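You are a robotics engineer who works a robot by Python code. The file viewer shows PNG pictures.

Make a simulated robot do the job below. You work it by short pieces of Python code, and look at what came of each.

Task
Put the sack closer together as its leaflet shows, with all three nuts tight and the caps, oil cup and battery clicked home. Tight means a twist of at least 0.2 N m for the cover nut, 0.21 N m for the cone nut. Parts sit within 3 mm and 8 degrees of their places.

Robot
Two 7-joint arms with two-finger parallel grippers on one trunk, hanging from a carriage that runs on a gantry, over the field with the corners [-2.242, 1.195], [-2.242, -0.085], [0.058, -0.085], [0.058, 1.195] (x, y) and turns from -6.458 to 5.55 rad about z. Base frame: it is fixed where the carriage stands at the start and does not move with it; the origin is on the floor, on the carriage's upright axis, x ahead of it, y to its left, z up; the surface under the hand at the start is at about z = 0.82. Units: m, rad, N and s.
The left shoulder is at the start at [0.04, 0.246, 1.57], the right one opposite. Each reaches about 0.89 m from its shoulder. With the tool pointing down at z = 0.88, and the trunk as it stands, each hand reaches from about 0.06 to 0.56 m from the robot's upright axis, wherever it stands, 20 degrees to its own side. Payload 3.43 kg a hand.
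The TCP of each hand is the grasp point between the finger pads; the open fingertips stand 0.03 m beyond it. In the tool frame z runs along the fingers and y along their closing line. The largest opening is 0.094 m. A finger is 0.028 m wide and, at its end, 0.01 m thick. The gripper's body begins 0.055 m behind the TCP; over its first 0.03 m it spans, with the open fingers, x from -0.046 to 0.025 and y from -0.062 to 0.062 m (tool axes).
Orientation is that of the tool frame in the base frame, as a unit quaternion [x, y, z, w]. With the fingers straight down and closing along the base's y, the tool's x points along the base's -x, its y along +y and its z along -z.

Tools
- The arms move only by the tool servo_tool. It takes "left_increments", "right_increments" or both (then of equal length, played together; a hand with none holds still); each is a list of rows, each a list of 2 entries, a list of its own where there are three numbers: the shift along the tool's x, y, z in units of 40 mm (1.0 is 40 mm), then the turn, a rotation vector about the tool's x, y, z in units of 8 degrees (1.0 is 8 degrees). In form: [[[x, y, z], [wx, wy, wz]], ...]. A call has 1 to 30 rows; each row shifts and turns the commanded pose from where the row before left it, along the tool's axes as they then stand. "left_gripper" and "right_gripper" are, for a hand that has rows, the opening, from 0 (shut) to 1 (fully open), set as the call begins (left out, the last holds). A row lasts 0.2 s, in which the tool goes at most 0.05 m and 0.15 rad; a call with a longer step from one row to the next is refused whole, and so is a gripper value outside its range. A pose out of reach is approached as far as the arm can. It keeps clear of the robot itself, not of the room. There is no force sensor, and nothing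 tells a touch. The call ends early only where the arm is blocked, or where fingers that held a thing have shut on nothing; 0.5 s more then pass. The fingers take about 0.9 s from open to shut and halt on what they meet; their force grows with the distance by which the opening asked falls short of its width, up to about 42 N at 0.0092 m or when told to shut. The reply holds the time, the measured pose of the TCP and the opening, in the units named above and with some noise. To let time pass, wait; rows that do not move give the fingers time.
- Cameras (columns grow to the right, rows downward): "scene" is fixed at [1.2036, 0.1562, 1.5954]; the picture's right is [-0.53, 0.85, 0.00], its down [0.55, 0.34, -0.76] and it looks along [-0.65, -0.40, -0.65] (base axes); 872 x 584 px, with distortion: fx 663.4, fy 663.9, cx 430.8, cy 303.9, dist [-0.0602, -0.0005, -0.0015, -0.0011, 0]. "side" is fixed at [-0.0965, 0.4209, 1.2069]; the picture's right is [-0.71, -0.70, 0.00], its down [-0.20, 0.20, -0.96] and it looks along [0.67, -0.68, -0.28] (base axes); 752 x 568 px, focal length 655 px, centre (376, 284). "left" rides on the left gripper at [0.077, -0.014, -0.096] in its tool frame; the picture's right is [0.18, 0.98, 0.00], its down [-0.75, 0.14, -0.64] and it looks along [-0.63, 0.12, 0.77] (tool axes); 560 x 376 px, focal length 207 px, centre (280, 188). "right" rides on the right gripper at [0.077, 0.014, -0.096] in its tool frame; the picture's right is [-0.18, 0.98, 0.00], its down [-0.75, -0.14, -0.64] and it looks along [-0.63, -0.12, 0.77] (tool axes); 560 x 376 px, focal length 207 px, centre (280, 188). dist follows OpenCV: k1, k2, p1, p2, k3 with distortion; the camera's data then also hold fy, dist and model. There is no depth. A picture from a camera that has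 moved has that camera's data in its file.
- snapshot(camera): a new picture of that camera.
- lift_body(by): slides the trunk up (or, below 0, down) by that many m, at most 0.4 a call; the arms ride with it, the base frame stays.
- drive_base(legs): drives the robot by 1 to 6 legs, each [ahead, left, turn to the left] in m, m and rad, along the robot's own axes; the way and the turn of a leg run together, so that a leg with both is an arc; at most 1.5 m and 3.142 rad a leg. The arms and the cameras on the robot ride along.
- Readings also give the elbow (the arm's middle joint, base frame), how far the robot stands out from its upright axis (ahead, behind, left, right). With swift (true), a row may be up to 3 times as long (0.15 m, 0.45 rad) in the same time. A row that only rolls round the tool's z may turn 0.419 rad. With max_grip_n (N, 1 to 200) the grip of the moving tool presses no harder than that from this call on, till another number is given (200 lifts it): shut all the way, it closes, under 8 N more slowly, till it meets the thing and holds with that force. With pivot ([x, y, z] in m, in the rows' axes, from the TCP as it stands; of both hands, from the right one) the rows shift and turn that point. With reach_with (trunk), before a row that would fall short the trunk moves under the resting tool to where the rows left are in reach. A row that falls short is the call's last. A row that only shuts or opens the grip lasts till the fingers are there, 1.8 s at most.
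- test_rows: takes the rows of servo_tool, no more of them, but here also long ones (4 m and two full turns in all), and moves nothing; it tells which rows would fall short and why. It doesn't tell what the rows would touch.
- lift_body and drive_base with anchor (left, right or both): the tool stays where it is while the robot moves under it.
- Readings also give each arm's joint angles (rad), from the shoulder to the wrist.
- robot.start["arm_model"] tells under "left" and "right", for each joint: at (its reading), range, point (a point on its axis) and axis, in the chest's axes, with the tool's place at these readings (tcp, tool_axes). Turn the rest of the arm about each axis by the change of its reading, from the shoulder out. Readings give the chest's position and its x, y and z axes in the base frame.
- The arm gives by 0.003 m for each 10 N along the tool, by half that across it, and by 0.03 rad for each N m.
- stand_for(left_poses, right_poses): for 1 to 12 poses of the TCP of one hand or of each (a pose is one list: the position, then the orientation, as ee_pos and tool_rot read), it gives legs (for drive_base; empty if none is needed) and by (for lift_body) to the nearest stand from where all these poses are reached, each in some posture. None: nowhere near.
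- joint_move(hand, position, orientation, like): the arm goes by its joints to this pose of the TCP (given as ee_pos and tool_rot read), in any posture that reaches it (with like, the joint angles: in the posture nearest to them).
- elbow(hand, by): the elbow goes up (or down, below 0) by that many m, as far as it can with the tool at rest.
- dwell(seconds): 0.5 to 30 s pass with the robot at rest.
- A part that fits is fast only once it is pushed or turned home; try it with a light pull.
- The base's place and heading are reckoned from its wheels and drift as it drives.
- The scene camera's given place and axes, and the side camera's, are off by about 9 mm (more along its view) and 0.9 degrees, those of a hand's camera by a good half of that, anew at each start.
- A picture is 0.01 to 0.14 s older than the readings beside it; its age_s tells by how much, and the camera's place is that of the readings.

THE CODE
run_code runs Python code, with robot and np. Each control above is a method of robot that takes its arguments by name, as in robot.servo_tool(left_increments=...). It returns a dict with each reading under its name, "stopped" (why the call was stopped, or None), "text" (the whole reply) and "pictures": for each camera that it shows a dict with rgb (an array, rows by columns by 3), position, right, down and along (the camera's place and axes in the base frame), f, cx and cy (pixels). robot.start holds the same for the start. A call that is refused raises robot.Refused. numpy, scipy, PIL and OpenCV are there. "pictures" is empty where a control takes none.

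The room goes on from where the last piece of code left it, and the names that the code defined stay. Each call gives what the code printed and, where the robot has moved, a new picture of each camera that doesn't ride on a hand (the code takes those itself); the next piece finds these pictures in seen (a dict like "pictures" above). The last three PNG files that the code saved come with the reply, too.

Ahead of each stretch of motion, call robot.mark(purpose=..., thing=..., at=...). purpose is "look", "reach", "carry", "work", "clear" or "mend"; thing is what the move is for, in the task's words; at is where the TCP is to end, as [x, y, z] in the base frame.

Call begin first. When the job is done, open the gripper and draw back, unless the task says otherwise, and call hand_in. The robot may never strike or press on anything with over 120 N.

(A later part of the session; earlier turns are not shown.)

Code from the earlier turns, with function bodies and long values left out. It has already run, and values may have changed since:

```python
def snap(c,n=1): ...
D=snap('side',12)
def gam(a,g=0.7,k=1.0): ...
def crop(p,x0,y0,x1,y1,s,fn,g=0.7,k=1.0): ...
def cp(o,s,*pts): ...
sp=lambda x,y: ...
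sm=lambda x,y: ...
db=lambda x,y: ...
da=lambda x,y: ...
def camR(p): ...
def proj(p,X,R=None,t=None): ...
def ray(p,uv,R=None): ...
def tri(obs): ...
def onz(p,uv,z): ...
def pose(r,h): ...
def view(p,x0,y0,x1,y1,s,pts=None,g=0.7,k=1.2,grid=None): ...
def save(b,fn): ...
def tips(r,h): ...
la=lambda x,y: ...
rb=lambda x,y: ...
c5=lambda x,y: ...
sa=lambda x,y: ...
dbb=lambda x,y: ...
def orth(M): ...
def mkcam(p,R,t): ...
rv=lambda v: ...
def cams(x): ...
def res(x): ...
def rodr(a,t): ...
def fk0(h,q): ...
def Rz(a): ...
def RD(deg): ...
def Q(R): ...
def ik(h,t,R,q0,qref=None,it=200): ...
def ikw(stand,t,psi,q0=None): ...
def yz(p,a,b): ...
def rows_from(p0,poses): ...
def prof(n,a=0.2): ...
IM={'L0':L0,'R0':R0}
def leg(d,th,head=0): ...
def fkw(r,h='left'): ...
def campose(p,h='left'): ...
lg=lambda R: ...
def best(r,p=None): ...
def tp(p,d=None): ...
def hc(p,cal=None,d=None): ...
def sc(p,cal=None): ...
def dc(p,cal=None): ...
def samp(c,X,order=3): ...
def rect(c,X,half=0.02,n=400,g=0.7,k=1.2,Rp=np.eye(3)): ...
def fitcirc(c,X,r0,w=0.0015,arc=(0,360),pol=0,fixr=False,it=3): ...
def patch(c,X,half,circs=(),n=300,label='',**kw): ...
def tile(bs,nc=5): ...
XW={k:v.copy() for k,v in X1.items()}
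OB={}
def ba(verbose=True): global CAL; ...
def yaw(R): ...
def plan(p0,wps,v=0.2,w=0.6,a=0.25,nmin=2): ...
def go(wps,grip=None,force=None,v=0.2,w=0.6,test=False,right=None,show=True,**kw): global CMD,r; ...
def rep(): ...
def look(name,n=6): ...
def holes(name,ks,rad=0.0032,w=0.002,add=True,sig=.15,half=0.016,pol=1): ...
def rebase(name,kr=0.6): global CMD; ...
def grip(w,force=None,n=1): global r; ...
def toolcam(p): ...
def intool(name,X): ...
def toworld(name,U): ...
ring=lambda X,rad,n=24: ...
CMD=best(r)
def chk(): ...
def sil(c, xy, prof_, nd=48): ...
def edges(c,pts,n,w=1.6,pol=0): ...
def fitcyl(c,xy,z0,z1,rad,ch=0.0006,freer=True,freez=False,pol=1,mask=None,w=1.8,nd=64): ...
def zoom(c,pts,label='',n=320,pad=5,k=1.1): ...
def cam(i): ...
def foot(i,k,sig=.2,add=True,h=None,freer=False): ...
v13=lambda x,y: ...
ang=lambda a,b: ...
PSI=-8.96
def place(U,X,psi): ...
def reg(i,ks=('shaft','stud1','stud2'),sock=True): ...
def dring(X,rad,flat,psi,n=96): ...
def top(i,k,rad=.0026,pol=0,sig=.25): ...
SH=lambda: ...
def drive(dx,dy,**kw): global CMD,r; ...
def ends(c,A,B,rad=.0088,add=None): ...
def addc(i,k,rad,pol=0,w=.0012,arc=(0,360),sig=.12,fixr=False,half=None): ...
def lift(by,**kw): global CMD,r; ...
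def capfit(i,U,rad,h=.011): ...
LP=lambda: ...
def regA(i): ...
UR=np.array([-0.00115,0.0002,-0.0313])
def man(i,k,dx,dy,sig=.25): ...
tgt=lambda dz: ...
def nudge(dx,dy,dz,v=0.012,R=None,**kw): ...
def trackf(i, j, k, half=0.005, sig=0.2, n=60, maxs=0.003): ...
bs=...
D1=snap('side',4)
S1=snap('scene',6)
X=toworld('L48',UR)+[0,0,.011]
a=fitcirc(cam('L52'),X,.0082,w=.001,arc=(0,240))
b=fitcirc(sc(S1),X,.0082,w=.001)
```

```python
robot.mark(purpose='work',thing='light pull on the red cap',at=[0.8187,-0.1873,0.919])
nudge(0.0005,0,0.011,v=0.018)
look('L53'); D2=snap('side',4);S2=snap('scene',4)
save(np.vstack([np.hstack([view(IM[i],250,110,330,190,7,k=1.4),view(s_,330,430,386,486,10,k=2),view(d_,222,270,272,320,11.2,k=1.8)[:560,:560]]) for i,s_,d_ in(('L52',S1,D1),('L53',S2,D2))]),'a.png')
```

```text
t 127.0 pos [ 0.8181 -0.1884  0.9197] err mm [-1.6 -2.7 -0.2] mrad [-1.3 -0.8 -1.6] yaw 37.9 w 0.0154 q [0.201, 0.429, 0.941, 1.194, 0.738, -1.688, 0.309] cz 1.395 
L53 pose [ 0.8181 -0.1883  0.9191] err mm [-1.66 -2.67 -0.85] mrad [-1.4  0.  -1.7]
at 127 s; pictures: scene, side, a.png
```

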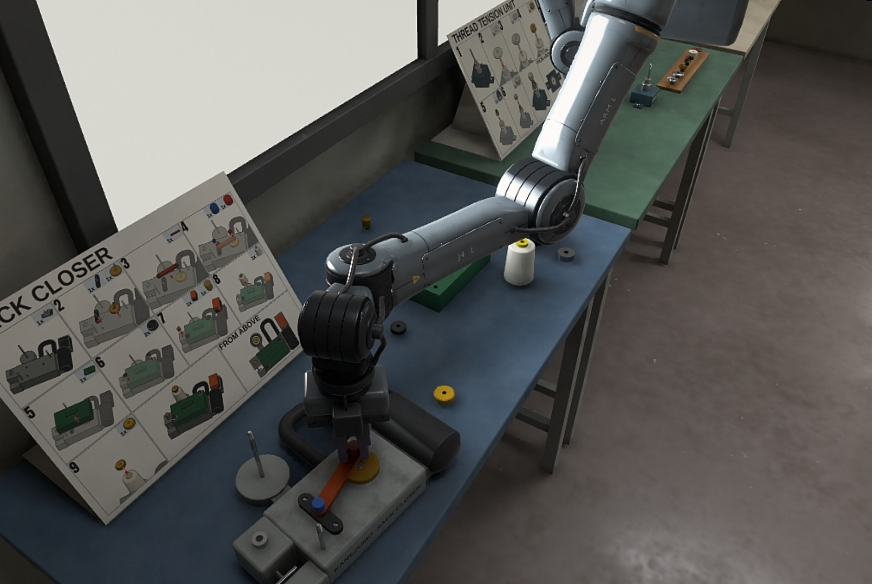

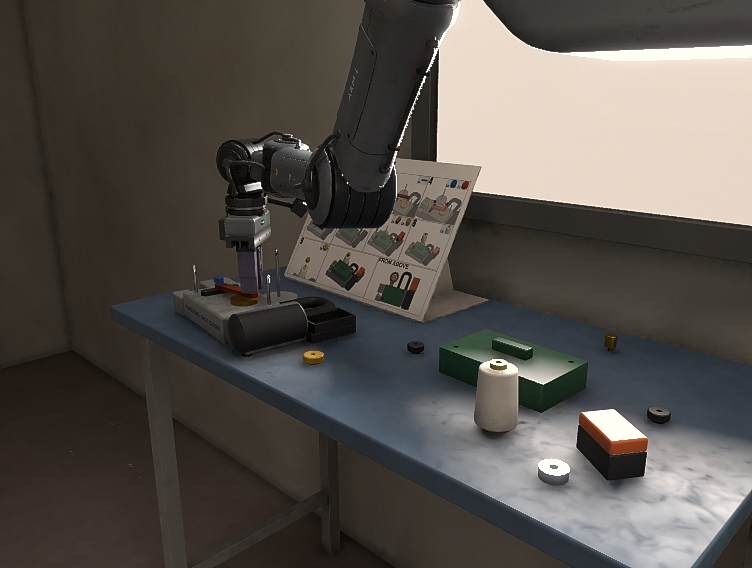

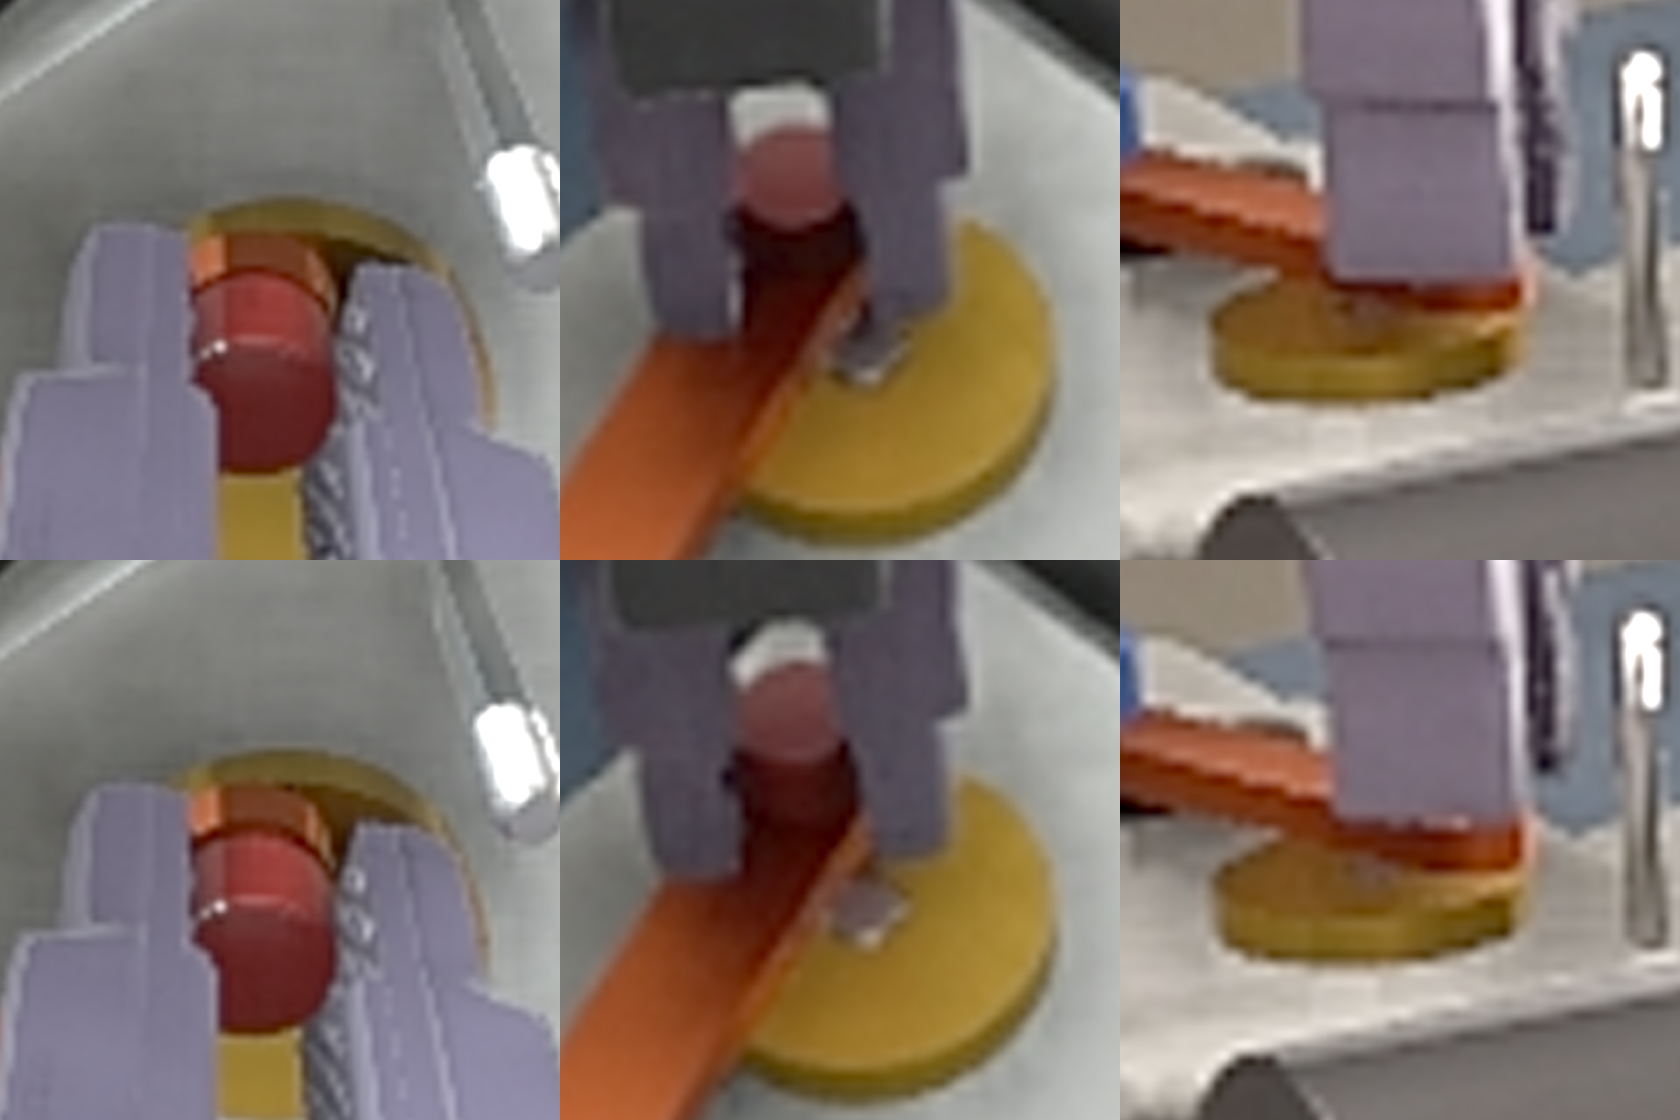

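```python
robot.mark(purpose='work',thing='lift the red cap clear and press it home again',at=[0.8187,-0.1873,0.915])
nudge(0,0,0.018,v=0.04)
look('L54')
for k in('stud2','spin','sock'): trackf('L54','L47',k,n=100,half=.006)
ba(False); UR=np.array([-0.0012,0.0002,-0.0320]); capfit('L54',UR,.0085); e=toworld('L54',UR)-XW['cp3']; print(e*1e3)
S2=snap('scene',6); D2=snap('side',4)
print(fitcirc(sc(S2),XW['cr4'],.024,arc=(0,150),fixr=True),XW['cr4'])
save(np.hstack([view(IM['L54'],250,110,330,190,7,proj(cam('L54'),ring(XW['cp3'],.0027,8)),k=1.4),view(S2,330,430,386,486,10,k=2),view(D2,222,270,272,320,11.2,k=1.8)[:560,:560]]),'a.png')
```

```text
t 128.3 pos [ 0.8166 -0.1877  0.9373] err mm [-3.1 -2.1 -0.6] mrad [-1.3 -0.1 -2.2] yaw 37.9 w 0.0154 q [0.173, 0.443, 0.913, 1.244, 0.752, -1.751, 0.321] cz 1.3951 
L54 pose [ 0.8167 -0.1881  0.9371] err mm [-2.97 -2.39 -0.84] mrad [-1.2  0.4 -2.4]
track L54 stud2 [-1.2  -0.12] 0.96
track L54 spin [-0.96 -0.72] 0.98
track L54 sock [-1.2  -0.48] 0.97
cap L54 [-1.1253  0.5965] 0.31
[-0.5395  0.2245 11.2794]
(array([ 0.8237, -0.1747,  0.8767]), 0.024, 0.14339576126732112) [ 0.8236 -0.1746  0.8767]
at 128 s; pictures: scene, side, a.png
```

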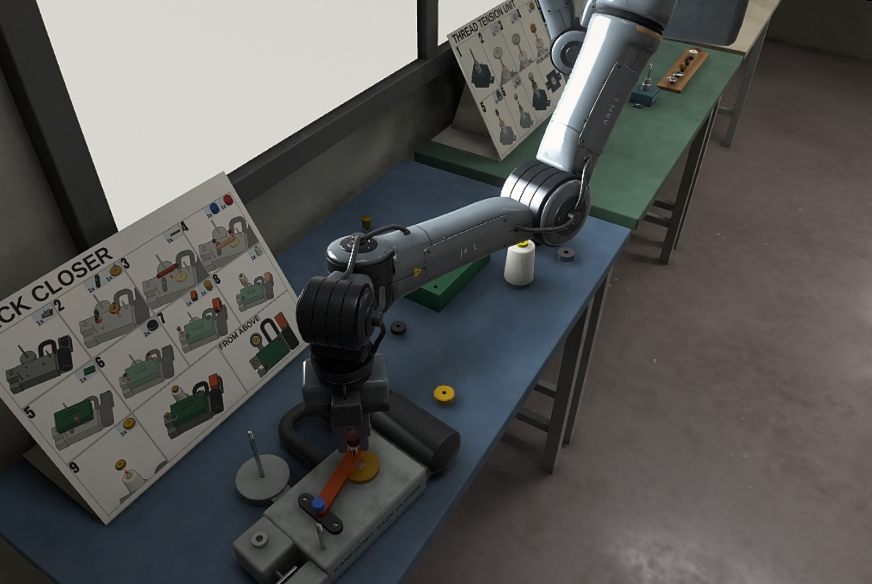

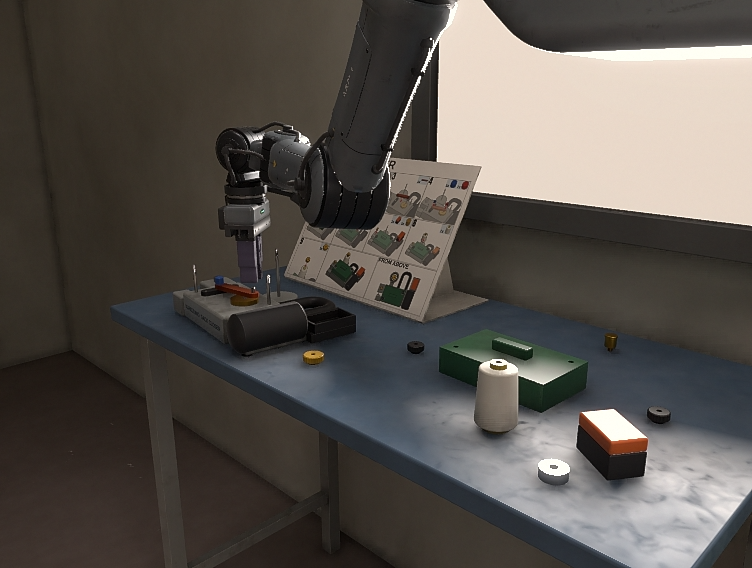

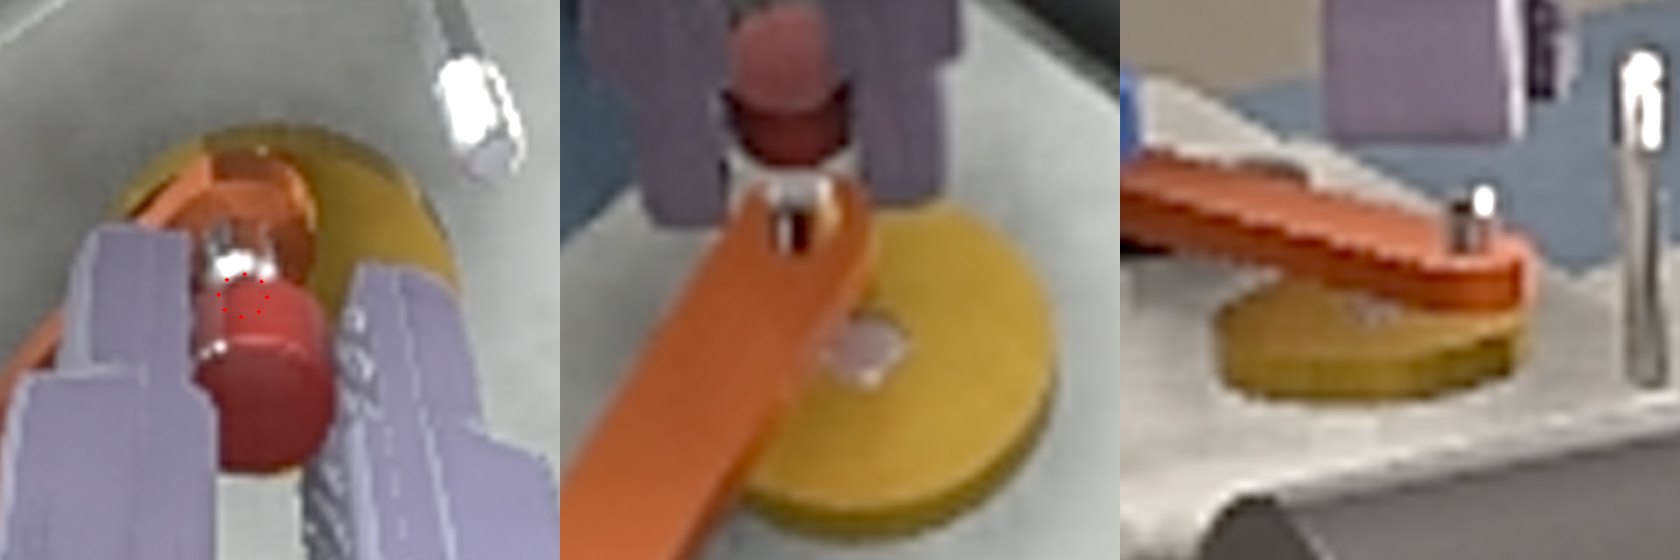

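```python
p=np.r_[CMD[0][:2]+[-0.0004,-0.0002],0]
go([(p+[0,0,0.928],CMD[1]),(p+[0,0,0.918],CMD[1]),(p+[-0.0006,0,0.9085],CMD[1])],v=0.016); chk()
look('L55',4)
nudge(0.0005,0,0.0075,v=0.03)
grip(0.026,4)
look('L56'); S1=snap('scene',6); D1=snap('side',4)
for k in('stud2','spin','sock'): trackf('L56','L45',k,n=100,half=.006); trackf('L50','L45',k,n=100,half=.006)
ba(False)
X=np.r_[XW['cp3'][:2],.896]
a=fitcirc(cam('L56'),X,.008,w=.001); b=fitcirc(sc(S1),X,.008,w=.001); print(a,b,tri([(cam('L56'),proj(cam('L56'),a[0])),(sc(S1),proj(sc(S1),b[0]))])); print(fitcirc(cam('L50'),X,.008,w=.001))
save(np.hstack([view(IM[i],265,132,310,182,12,k=2.0) for i in('L50','L55','L56')]),'a.png')
```

```text
t 130.5 pos [ 0.8184 -0.1875  0.9159] err mm [-0.4 -1.6  7.4] mrad [-2.8 -0.7 -1.9] yaw 37.9 w 0.0154 q [0.206, 0.424, 0.948, 1.185, 0.733, -1.676, 0.307] cz 1.3954 
L55 pose [ 0.8184 -0.187   0.9156] err mm [-0.34 -1.08  7.14] mrad [-2.1 -0.7 -1.5]
t 131.5 pos [ 0.8176 -0.1883  0.9164] err mm [-1.6 -2.4  0.4] mrad [-1.2 -0.5 -1.9] yaw 37.9 w 0.0154 q [0.204, 0.424, 0.944, 1.189, 0.735, -1.679, 0.309] cz 1.395 
t 132.3 pos [ 0.8178 -0.1879  0.9166] err mm [-1.4 -2.   0.6] mrad [-1.2 -0.4 -1. ] yaw 37.9 w 0.0257 q [0.204, 0.426, 0.946, 1.187, 0.735, -1.679, 0.309] cz 1.3951 
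L56 pose [ 0.8182 -0.1878  0.916 ] err mm [-0.98 -1.92  0.02] mrad [-0.7 -0.3 -1.7]
track L56 stud2 [0.   0.36] 0.96
track L50 stud2 [0.   0.36] 0.97
track L56 spin [0.36 0.24] 0.97
track L50 spin [ 0.72 -0.12] 0.96
track L56 sock [ 0.36 -0.48] 0.99
track L50 sock [ 0.84 -0.24] 0.92
(array([ 0.8171, -0.1889,  0.896 ]), np.float64(0.008319051597328363), 0.22672489592178557) (array([ 0.8164, -0.1888,  0.896 ]), np.float64(0.007997479727093314), 0.11718941322988785) [ 0.8168 -0.1889  0.8963]
(array([ 0.8177, -0.1872,  0.896 ]), np.float64(0.008468298258063762), 0.1688748124716435)
at 132 s; pictures: scene, side, a.png
```

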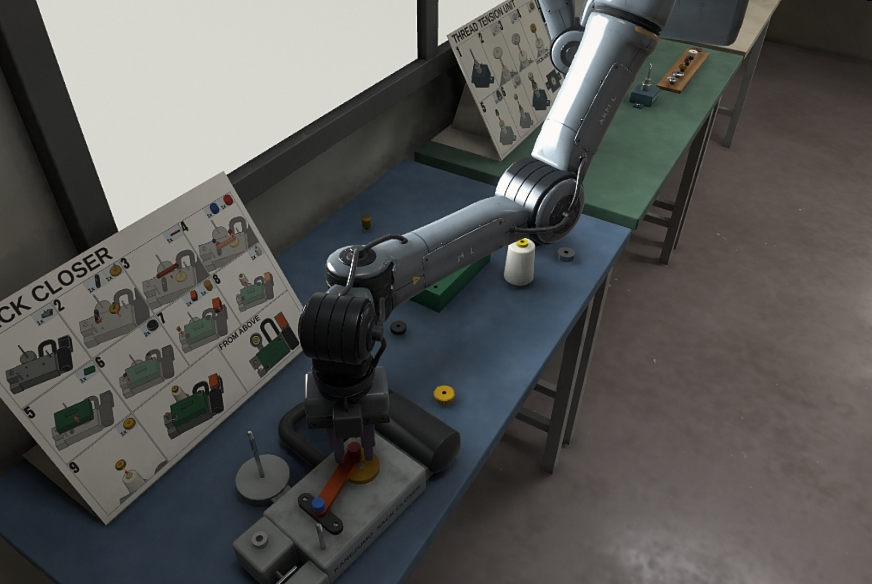

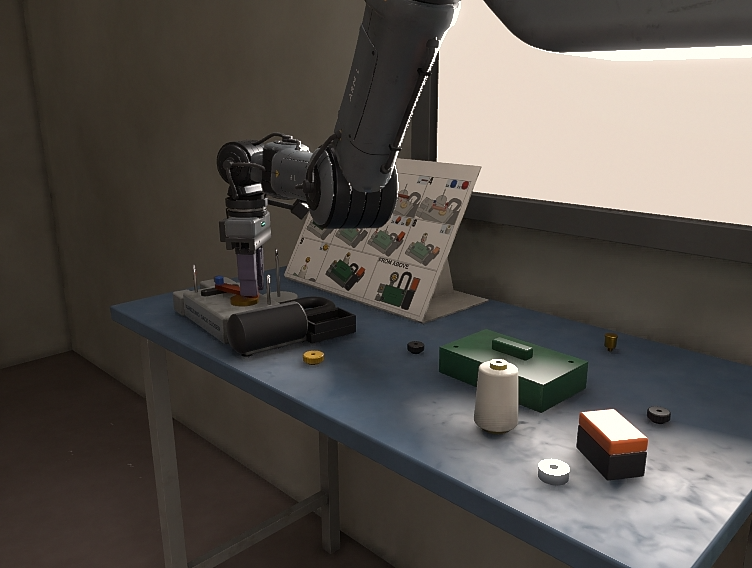

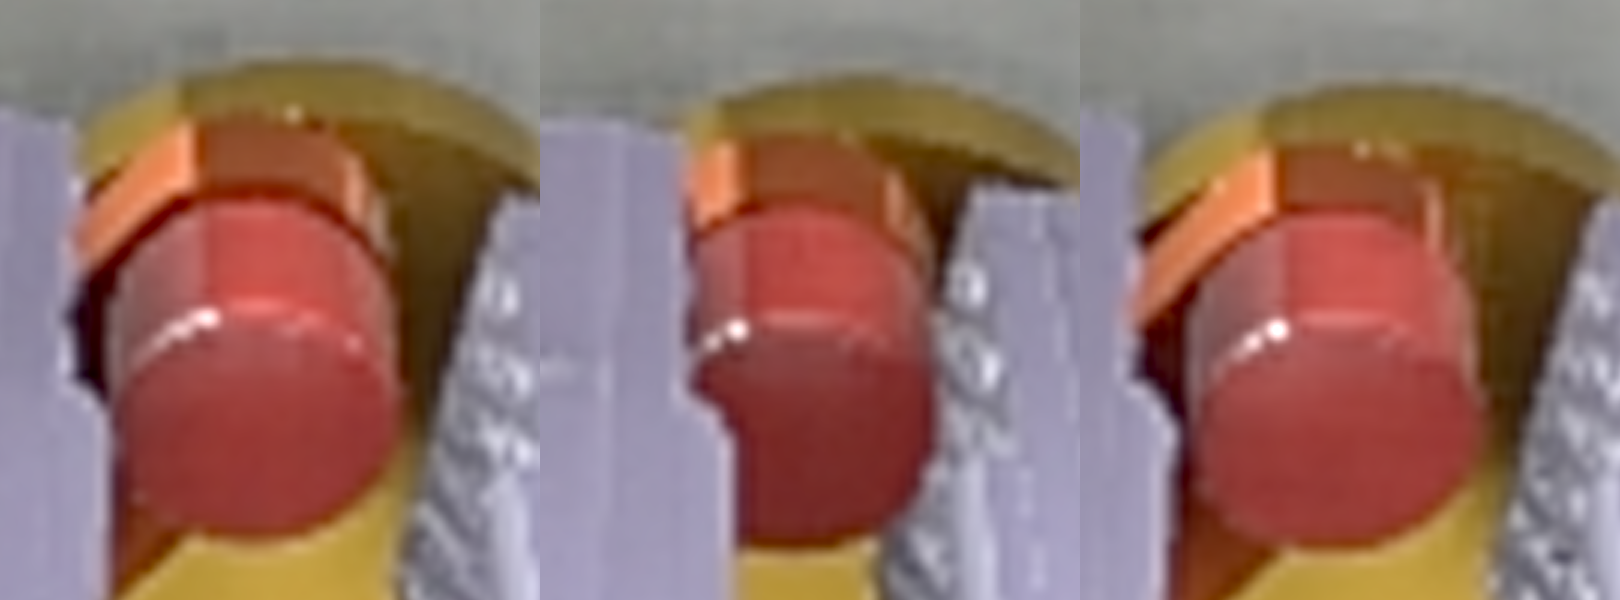

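```python
robot.mark(purpose='work',thing='light pull on the red cap',at=[0.818,-0.188,0.919])
grip(0,2.5)
look('L57',4); S1=snap('scene',4); D1=snap('side',4)
nudge(0.0004,0,0.0035,v=0.01)
look('L58',4); D2=snap('side',4);S2=snap('scene',4)
save(np.vstack([np.hstack([view(IM[i],250,110,330,190,7,k=1.4),view(s_,330,430,386,486,10,k=2),view(d_,222,270,272,320,11.2,k=1.8)[:560,:560]]) for i,s_,d_ in(('L57',S1,D1),('L58',S2,D2))]),'a.png')
```

```text
t 133.7 pos [ 0.8178 -0.1879  0.9166] err mm [-1.4 -2.   0.6] mrad [-1.2 -0.4 -1. ] yaw 37.9 w 0.0165 q [0.204, 0.426, 0.946, 1.187, 0.735, -1.679, 0.309] cz 1.3951 
L57 pose [ 0.8182 -0.1877  0.9161] err mm [-0.98 -1.85  0.1 ] mrad [-0.7 -0.3 -1.7]
t 134.7 pos [ 0.8182 -0.1877  0.9184] err mm [-1.4 -1.9 -1.1] mrad [ 0.3 -1.9 -1.6] yaw 37.9 w 0.0163 q [0.201, 0.428, 0.942, 1.194, 0.737, -1.686, 0.309] cz 1.3951 
L58 pose [ 0.818  -0.1878  0.918 ] err mm [-1.66 -1.92 -1.51] mrad [ 0.5 -1.2 -1.1]
at 135 s; pictures: scene, side, a.png
```

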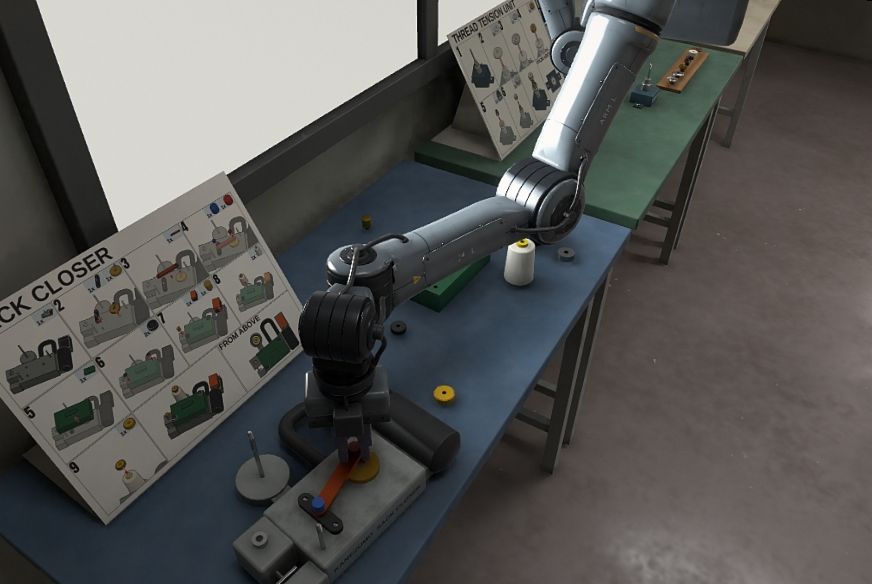

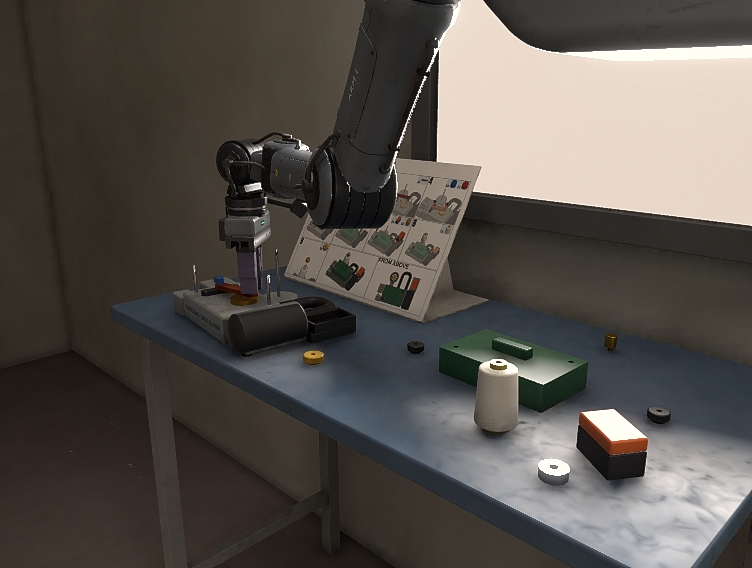

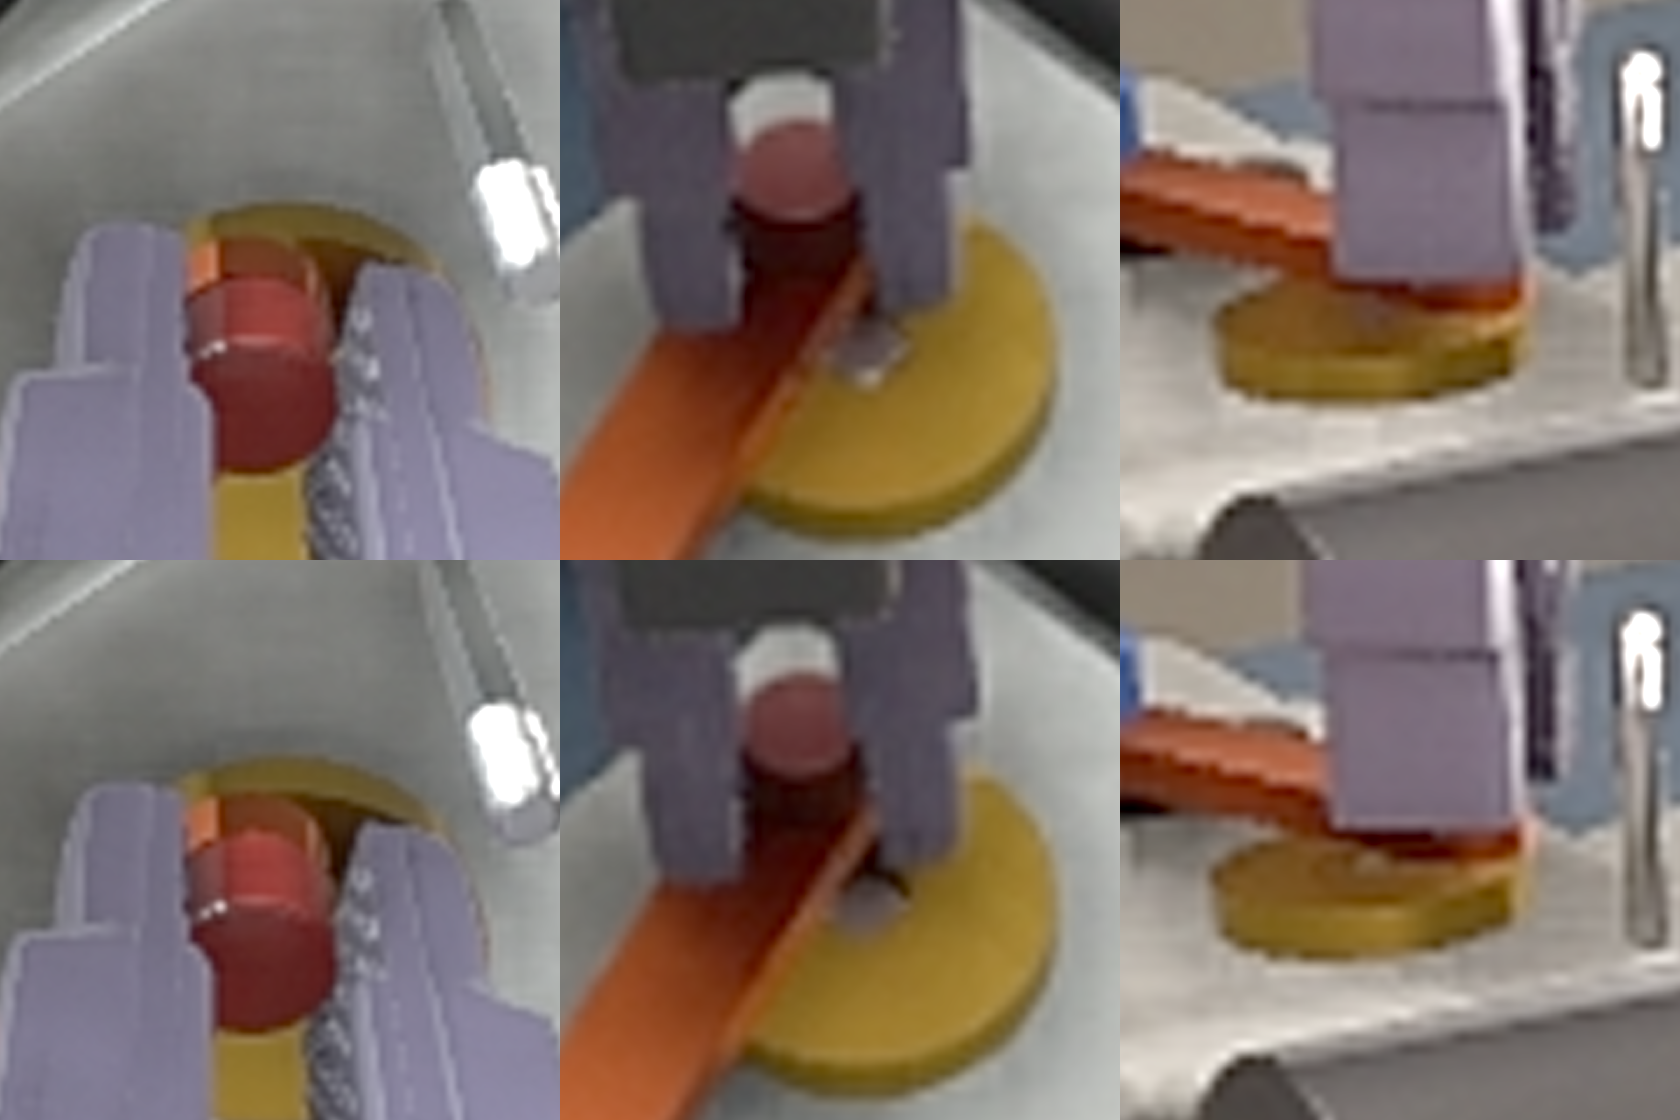

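```python
nudge(-0.0003,0,-0.0052,v=0.015)
robot.mark(purpose='clear',thing='red cap',at=[0.81,-0.2,0.962])
grip(0.040,25)
look('L59',4)
cv=(XW['covh_near']+XW['covh_far'])/2; pc=(ang('cov2','cov3')+ang('cov1','cov4'))/2; print(cv,pc,np.mean([XW['cov%d'%i] for i in(1,2,3,4)],0),ang('covh_far','covh_near'),np.linalg.norm(XW['covh_far']-XW['covh_near']),ang('stud2','stud1'),np.linalg.norm(XW['stud1']-XW['stud2']))
robot.mark(purpose='reach',thing='green cover (step 5)',at=[float(cv[0]),float(cv[1]),0.89])
wp=[(CMD[0]+[0,0,0.03],CMD[1]),([0.80,-0.205,0.963],RD(38)),([0.70,-0.25,0.955],RD(36)),([0.55,-0.30,0.938],RD(18)),([cv[0],cv[1],0.922],RD(pc))]
if go(wp+[([cv[0],cv[1],0.889],RD(pc))],test=True):
    go(wp); chk(); look('L60')
    S1=snap('scene',8); IM['S5']=S1; D1=snap('side',8)
    save(view(IM['L60'],0,0,560,280,3,k=1.0),'a.png')
    save(np.hstack([view(S1,285,435,395,545,7,k=1.8),view(D1,190,260,280,330,11,k=1.8)]),'b.png')
```

```text
t 135.6 pos [ 0.8178 -0.1884  0.9165] err mm [-1.5 -2.5  2.2] mrad [-1.3 -1.2 -5.1] yaw 37.7 w 0.0166 q [0.204, 0.424, 0.946, 1.189, 0.733, -1.677, 0.307] cz 1.3952 
t 136.8 pos [ 0.8174 -0.1866  0.916 ] err mm [-1.9 -0.8  1.7] mrad [-0.7 -4.  -1.1] yaw 37.9 w 0.0405 q [0.202, 0.422, 0.949, 1.192, 0.735, -1.676, 0.307] cz 1.3951 
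L59 pose [ 0.8172 -0.1863  0.9155] err mm [-2.09 -0.43  1.16] mrad [-1.3 -4.2 -1.8]
[ 0.3797 -0.3189  0.8585] -2.724619062819521 [ 0.3794 -0.3184  0.8585] 24.023801877163994 0.16072541471771787 17.76238040060003 0.1608624301376239
16 every row is in reach
t 140.2 pos [ 0.3792 -0.3206  0.9238] err mm [-0.5 -1.7  1.8] mrad [ 4.1 -3.3  2.6] yaw -2.6 w 0.0406 q [-0.302, 0.284, -0.251, 2.122, 0.789, -1.833, 0.899] cz 1.3954 
L60 pose [ 0.3788 -0.3208  0.9234] err mm [-0.91 -1.94  1.43] mrad [ 4.1 -2.5  2.1]
at 140 s; pictures: scene, side, a.png, b.png
```

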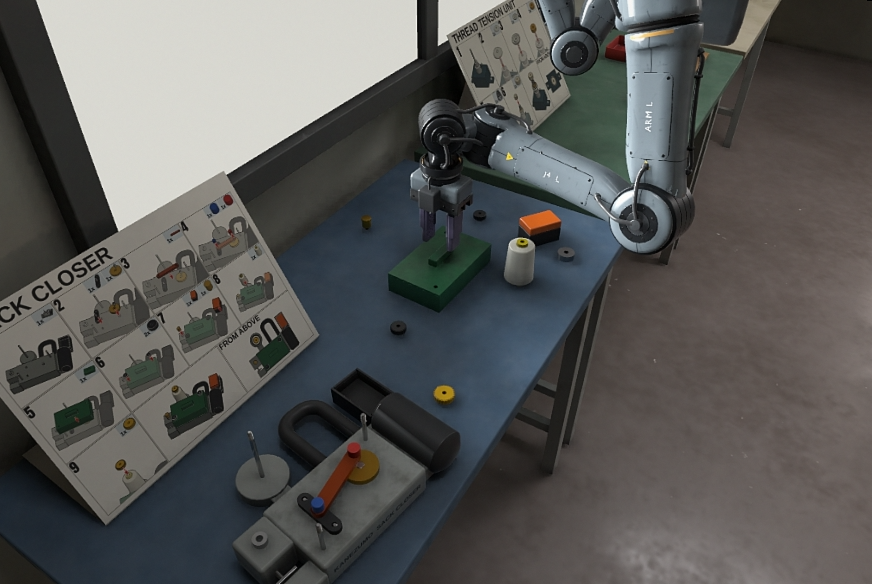

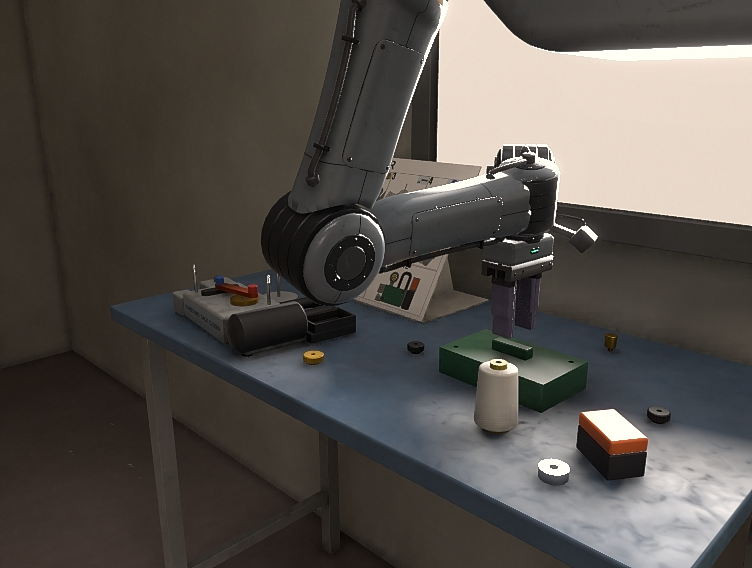

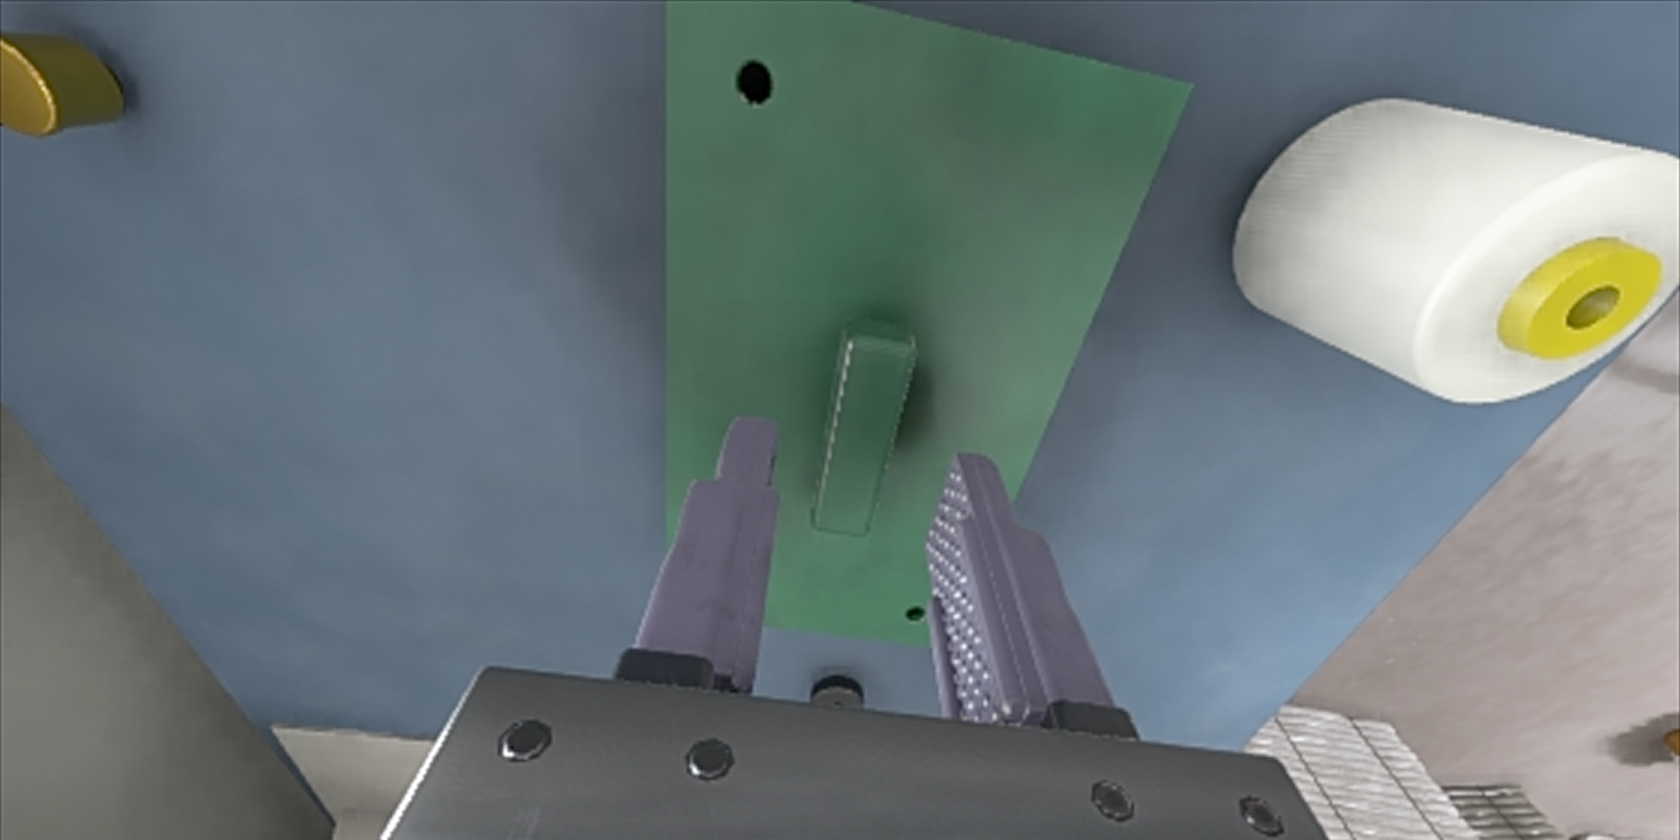

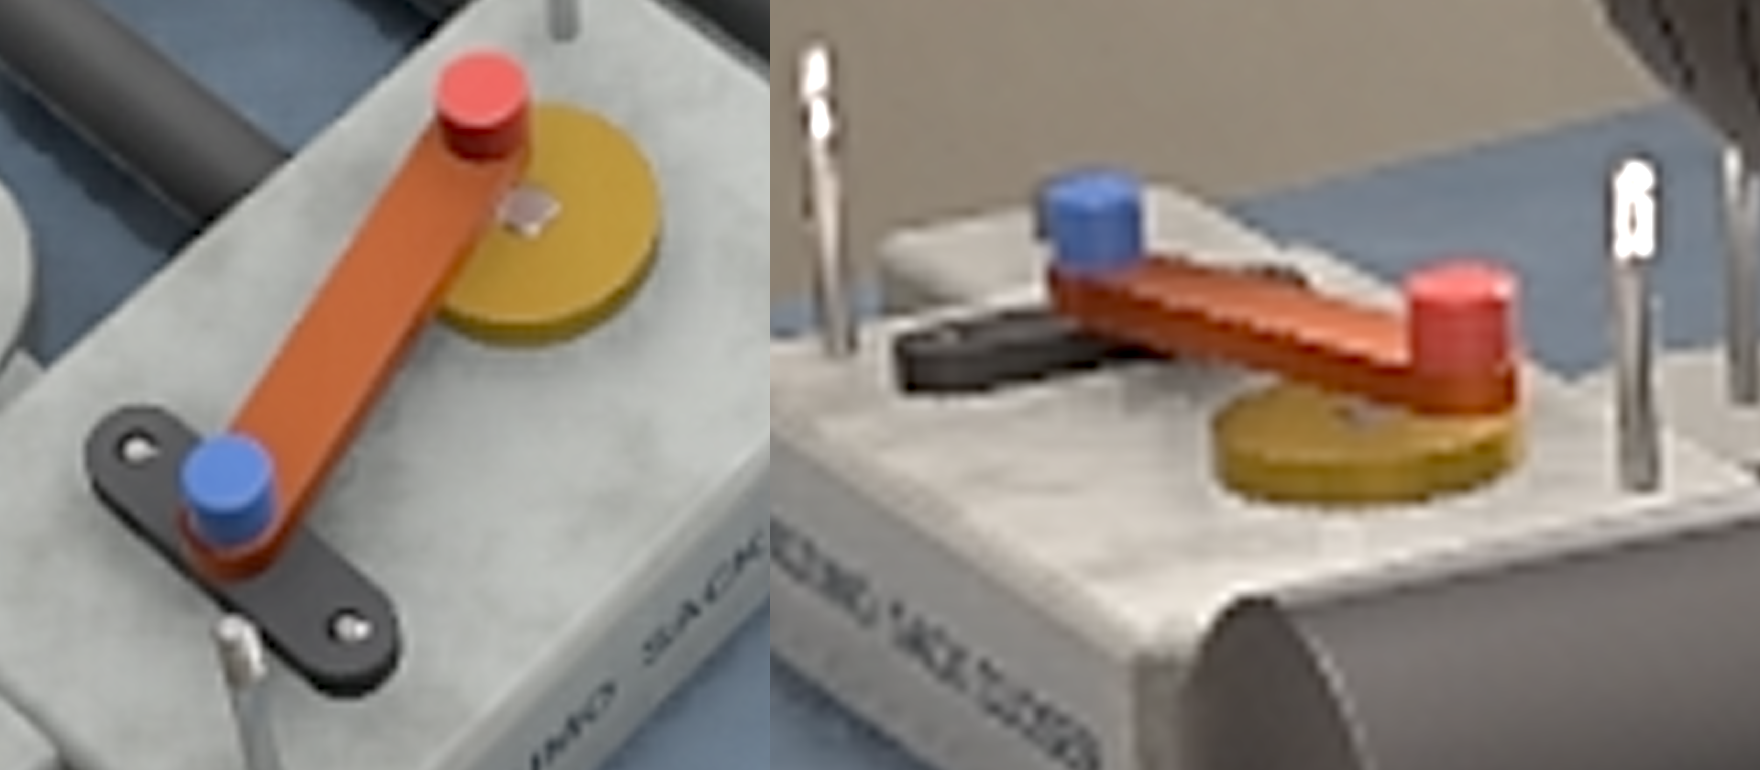

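```python
c=cam('S5'); print(fitcirc(c,XW['cr4'],.024,arc=(0,150),fixr=True),fitcirc(c,np.r_[XW['cp3'][:2],.896],.008),XW['cp3'],fitcirc(c,np.r_[LP()[:2],.896],.007),LP(),fitcirc(c,XW['sock'],.0042,pol=1),XW['sock'])
bs=[addc('L60','covh_far',.0037,pol=1,w=.002),addc('L60','covh_near',.0037,pol=1,w=.002),addc('L60','cone',.0038,pol=1,sig=.25)]; OB['L60','cov2']=(np.array([1194,85])/3,.3)
ba(False)
def half(name,k=0.5):
    global CMD
    t,R=tp(IM[name]); CMD=(CMD[0]+(t-CMD[0])*np.array([k,k,1]),rv(0.3*lg(R@CMD[1].T))@CMD[1])
half('L60'); cv=(XW['covh_near']+XW['covh_far'])/2; pc=ang('covh_far','covh_near')-ang('stud2','stud1')+PSI; print(cv,pc)
go([([cv[0],cv[1],0.906],RD(pc)),([cv[0],cv[1],0.8897],RD(pc))],v=0.06); chk()
grip(0,25)
look('L61'); save(view(IM['L61'],0,0,560,280,3,k=1.0),'a.png')
bs+=[addc('L61','cone',.0038,pol=1,sig=.25)] if proj(cam('L61'),XW['cone'])[0]<545 else []
tc=toolcam(IM['L61']); UF=fitcirc(tc,intool('L61',XW['covh_far']),.0037,pol=1,w=.002); print(UF,intool('L61',XW['covh_near']))
```

```text
(array([ 0.8241, -0.1747,  0.8767]), 0.024, 0.12117703835685134) (array([ 0.8174, -0.1882,  0.896 ]), np.float64(0.008081878505274072), 0.1265121456620646) [ 0.8174 -0.1885  0.8935] (array([ 0.9039, -0.1779,  0.896 ]), np.float64(0.007253044931362731), 0.09950714497198865) [ 0.9046 -0.1778  0.8928] (array([ 0.9696, -0.2144,  0.8778]), np.float64(0.004222677886025587), 0.07873074375029132) [ 0.9698 -0.2144  0.8778]
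L60 covh_far [ 0.3055 -0.3523  0.8585] [-0.85 -0.7 ] 3.61 0.09
L60 covh_near [ 0.4523 -0.2864  0.8586] [-0.76 -0.24] 3.52 0.07
L60 cone [ 0.3152 -0.1925  0.9035] [-0.84  0.26] 3.92 0.06
[ 0.3796 -0.3192  0.8584] -2.5752523251613155
t 141.7 pos [ 0.3776 -0.32    0.8897] err mm [-2.  -0.8  0. ] mrad [0.  0.5 1.3] yaw -2.5 w 0.0405 q [-0.319, 0.19, -0.211, 2.033, 0.801, -1.726, 0.806] cz 1.3955 
t 143.0 pos [ 0.3792 -0.3201  0.8902] err mm [-0.3 -1.   0.5] mrad [ 0.7 -0.2  1.9] yaw -2.5 w 0.0179 q [-0.318, 0.192, -0.209, 2.032, 0.801, -1.728, 0.806] cz 1.3954 
L61 pose [ 0.3787 -0.3199  0.8893] err mm [-0.91 -0.74 -0.39] mrad [1.  0.7 1.8]
(array([-0.0713, -0.0359, -0.0309]), np.float64(0.003735746035157818), 0.055814942044392524) [ 0.0729  0.0368 -0.0308]
at 143 s; pictures: scene, side, a.png
```

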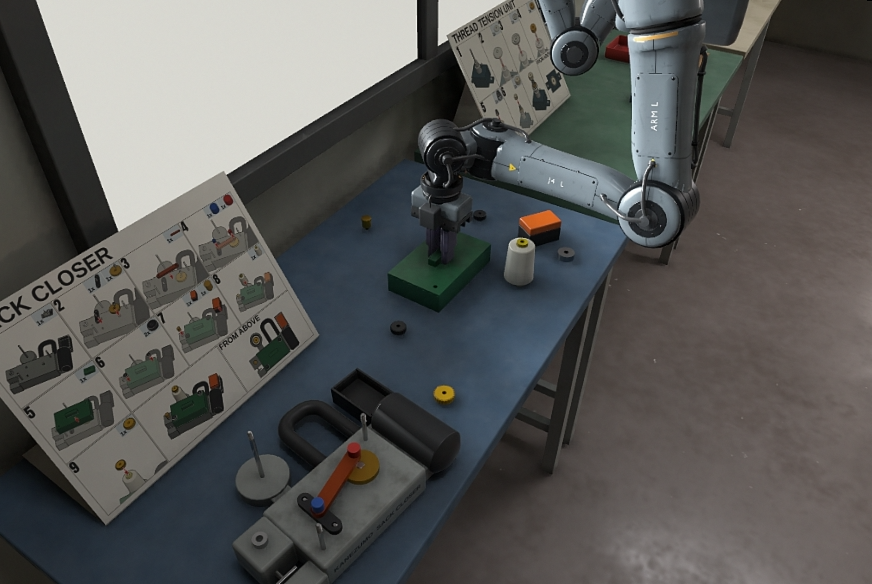

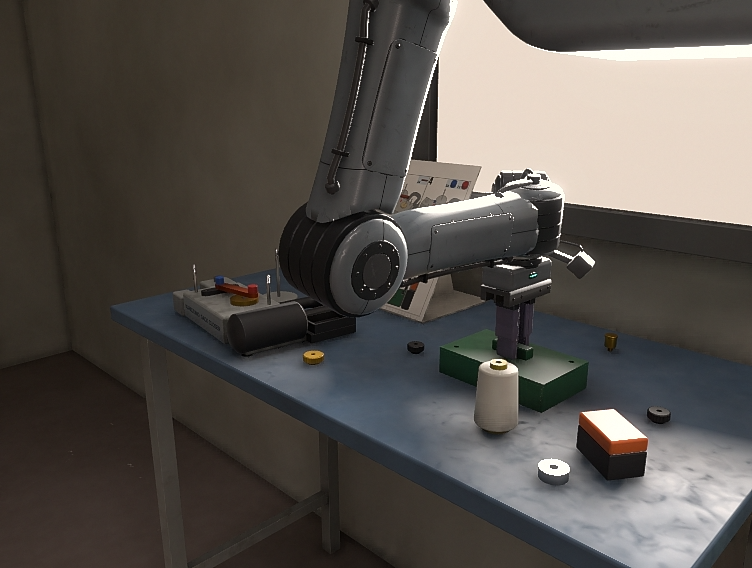

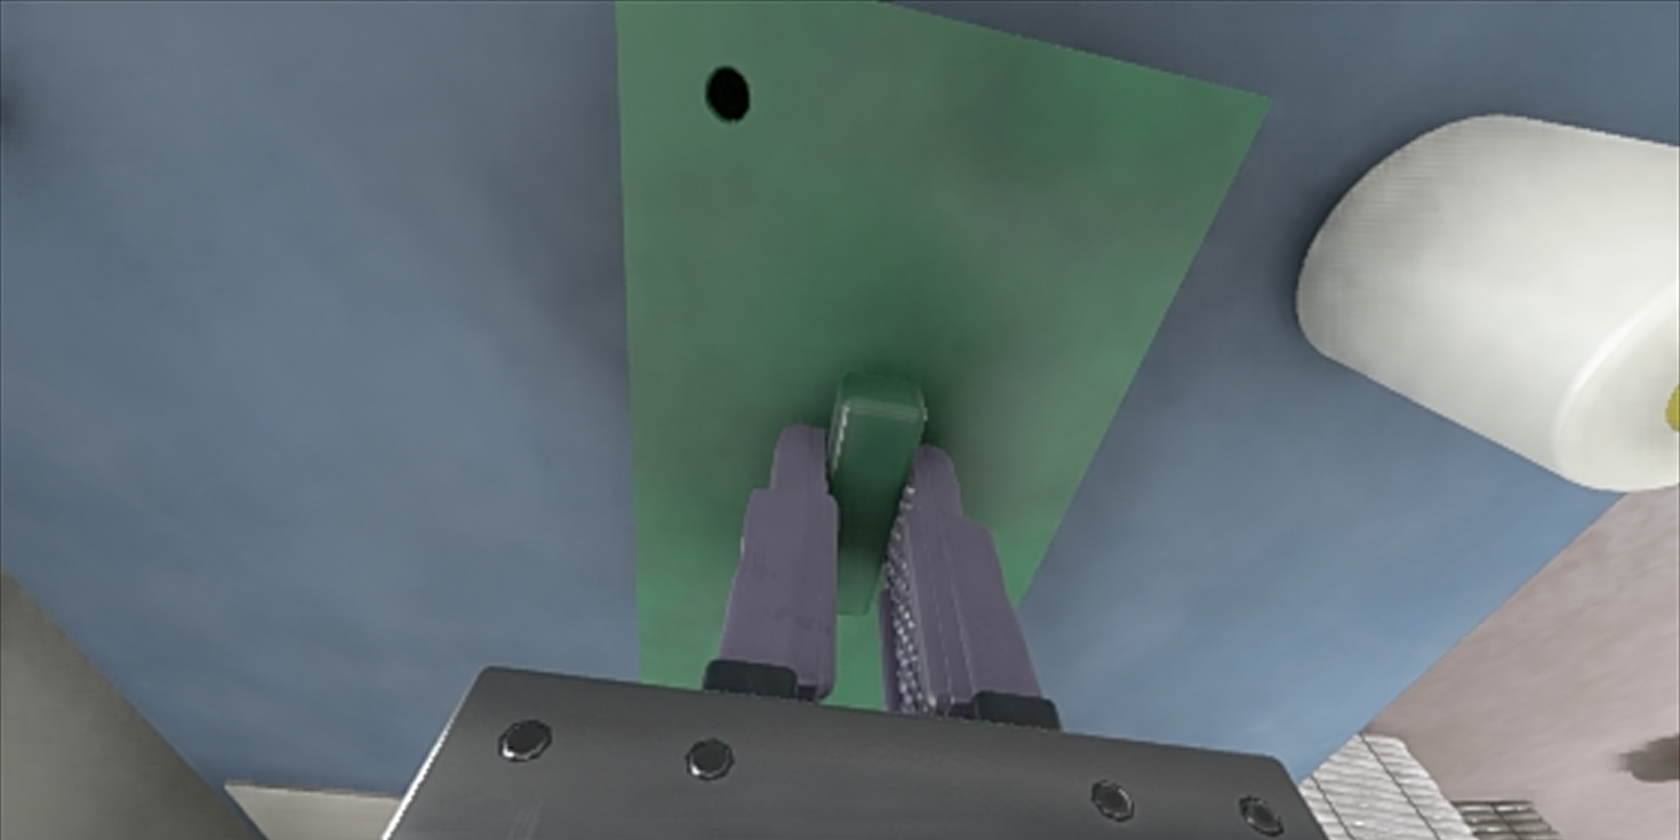

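```python
robot.mark(purpose='carry',thing='green cover onto its two studs',at=[0.86,-0.172,0.94])
lift(0.11)
look('L62',4); U2=fitcirc(toolcam(IM['L62']),UF[0],.0037,pol=0,w=.002); print(U2)
save(np.hstack([view(IM[i],190,0,440,250,3,k=1.0) for i in('L61','L62')]),'a.png')
sm_=(XW['stud1']+XW['stud2'])/2
wp=[([0.55,-0.26,1.002],RD(-5)),([0.70,-0.19,1.004],RD(-8)),([sm_[0]-.0008,sm_[1],1.002],RD(PSI))]
go(wp+[([sm_[0],sm_[1],0.935],RD(PSI))],v=.16,test=True)
```

```text
t 144.9 pos [ 0.3783 -0.3195  0.997 ] err mm [0. 0. 0.] mrad [0. 0. 0.] yaw -2.6 w 0.0178 q [-0.318, 0.188, -0.209, 2.026, 0.806, -1.723, 0.799] cz 1.5037 

L62 pose [ 0.3782 -0.3201  0.9966] err mm [-0.05 -0.55 -0.47] mrad [0.2 1.1 0.1]
(array([-0.0713, -0.036 , -0.0309]), np.float64(0.003869325003420226), 0.0474206763209859)
20 every row is in reach
at 145 s; pictures: scene, side, a.png
```

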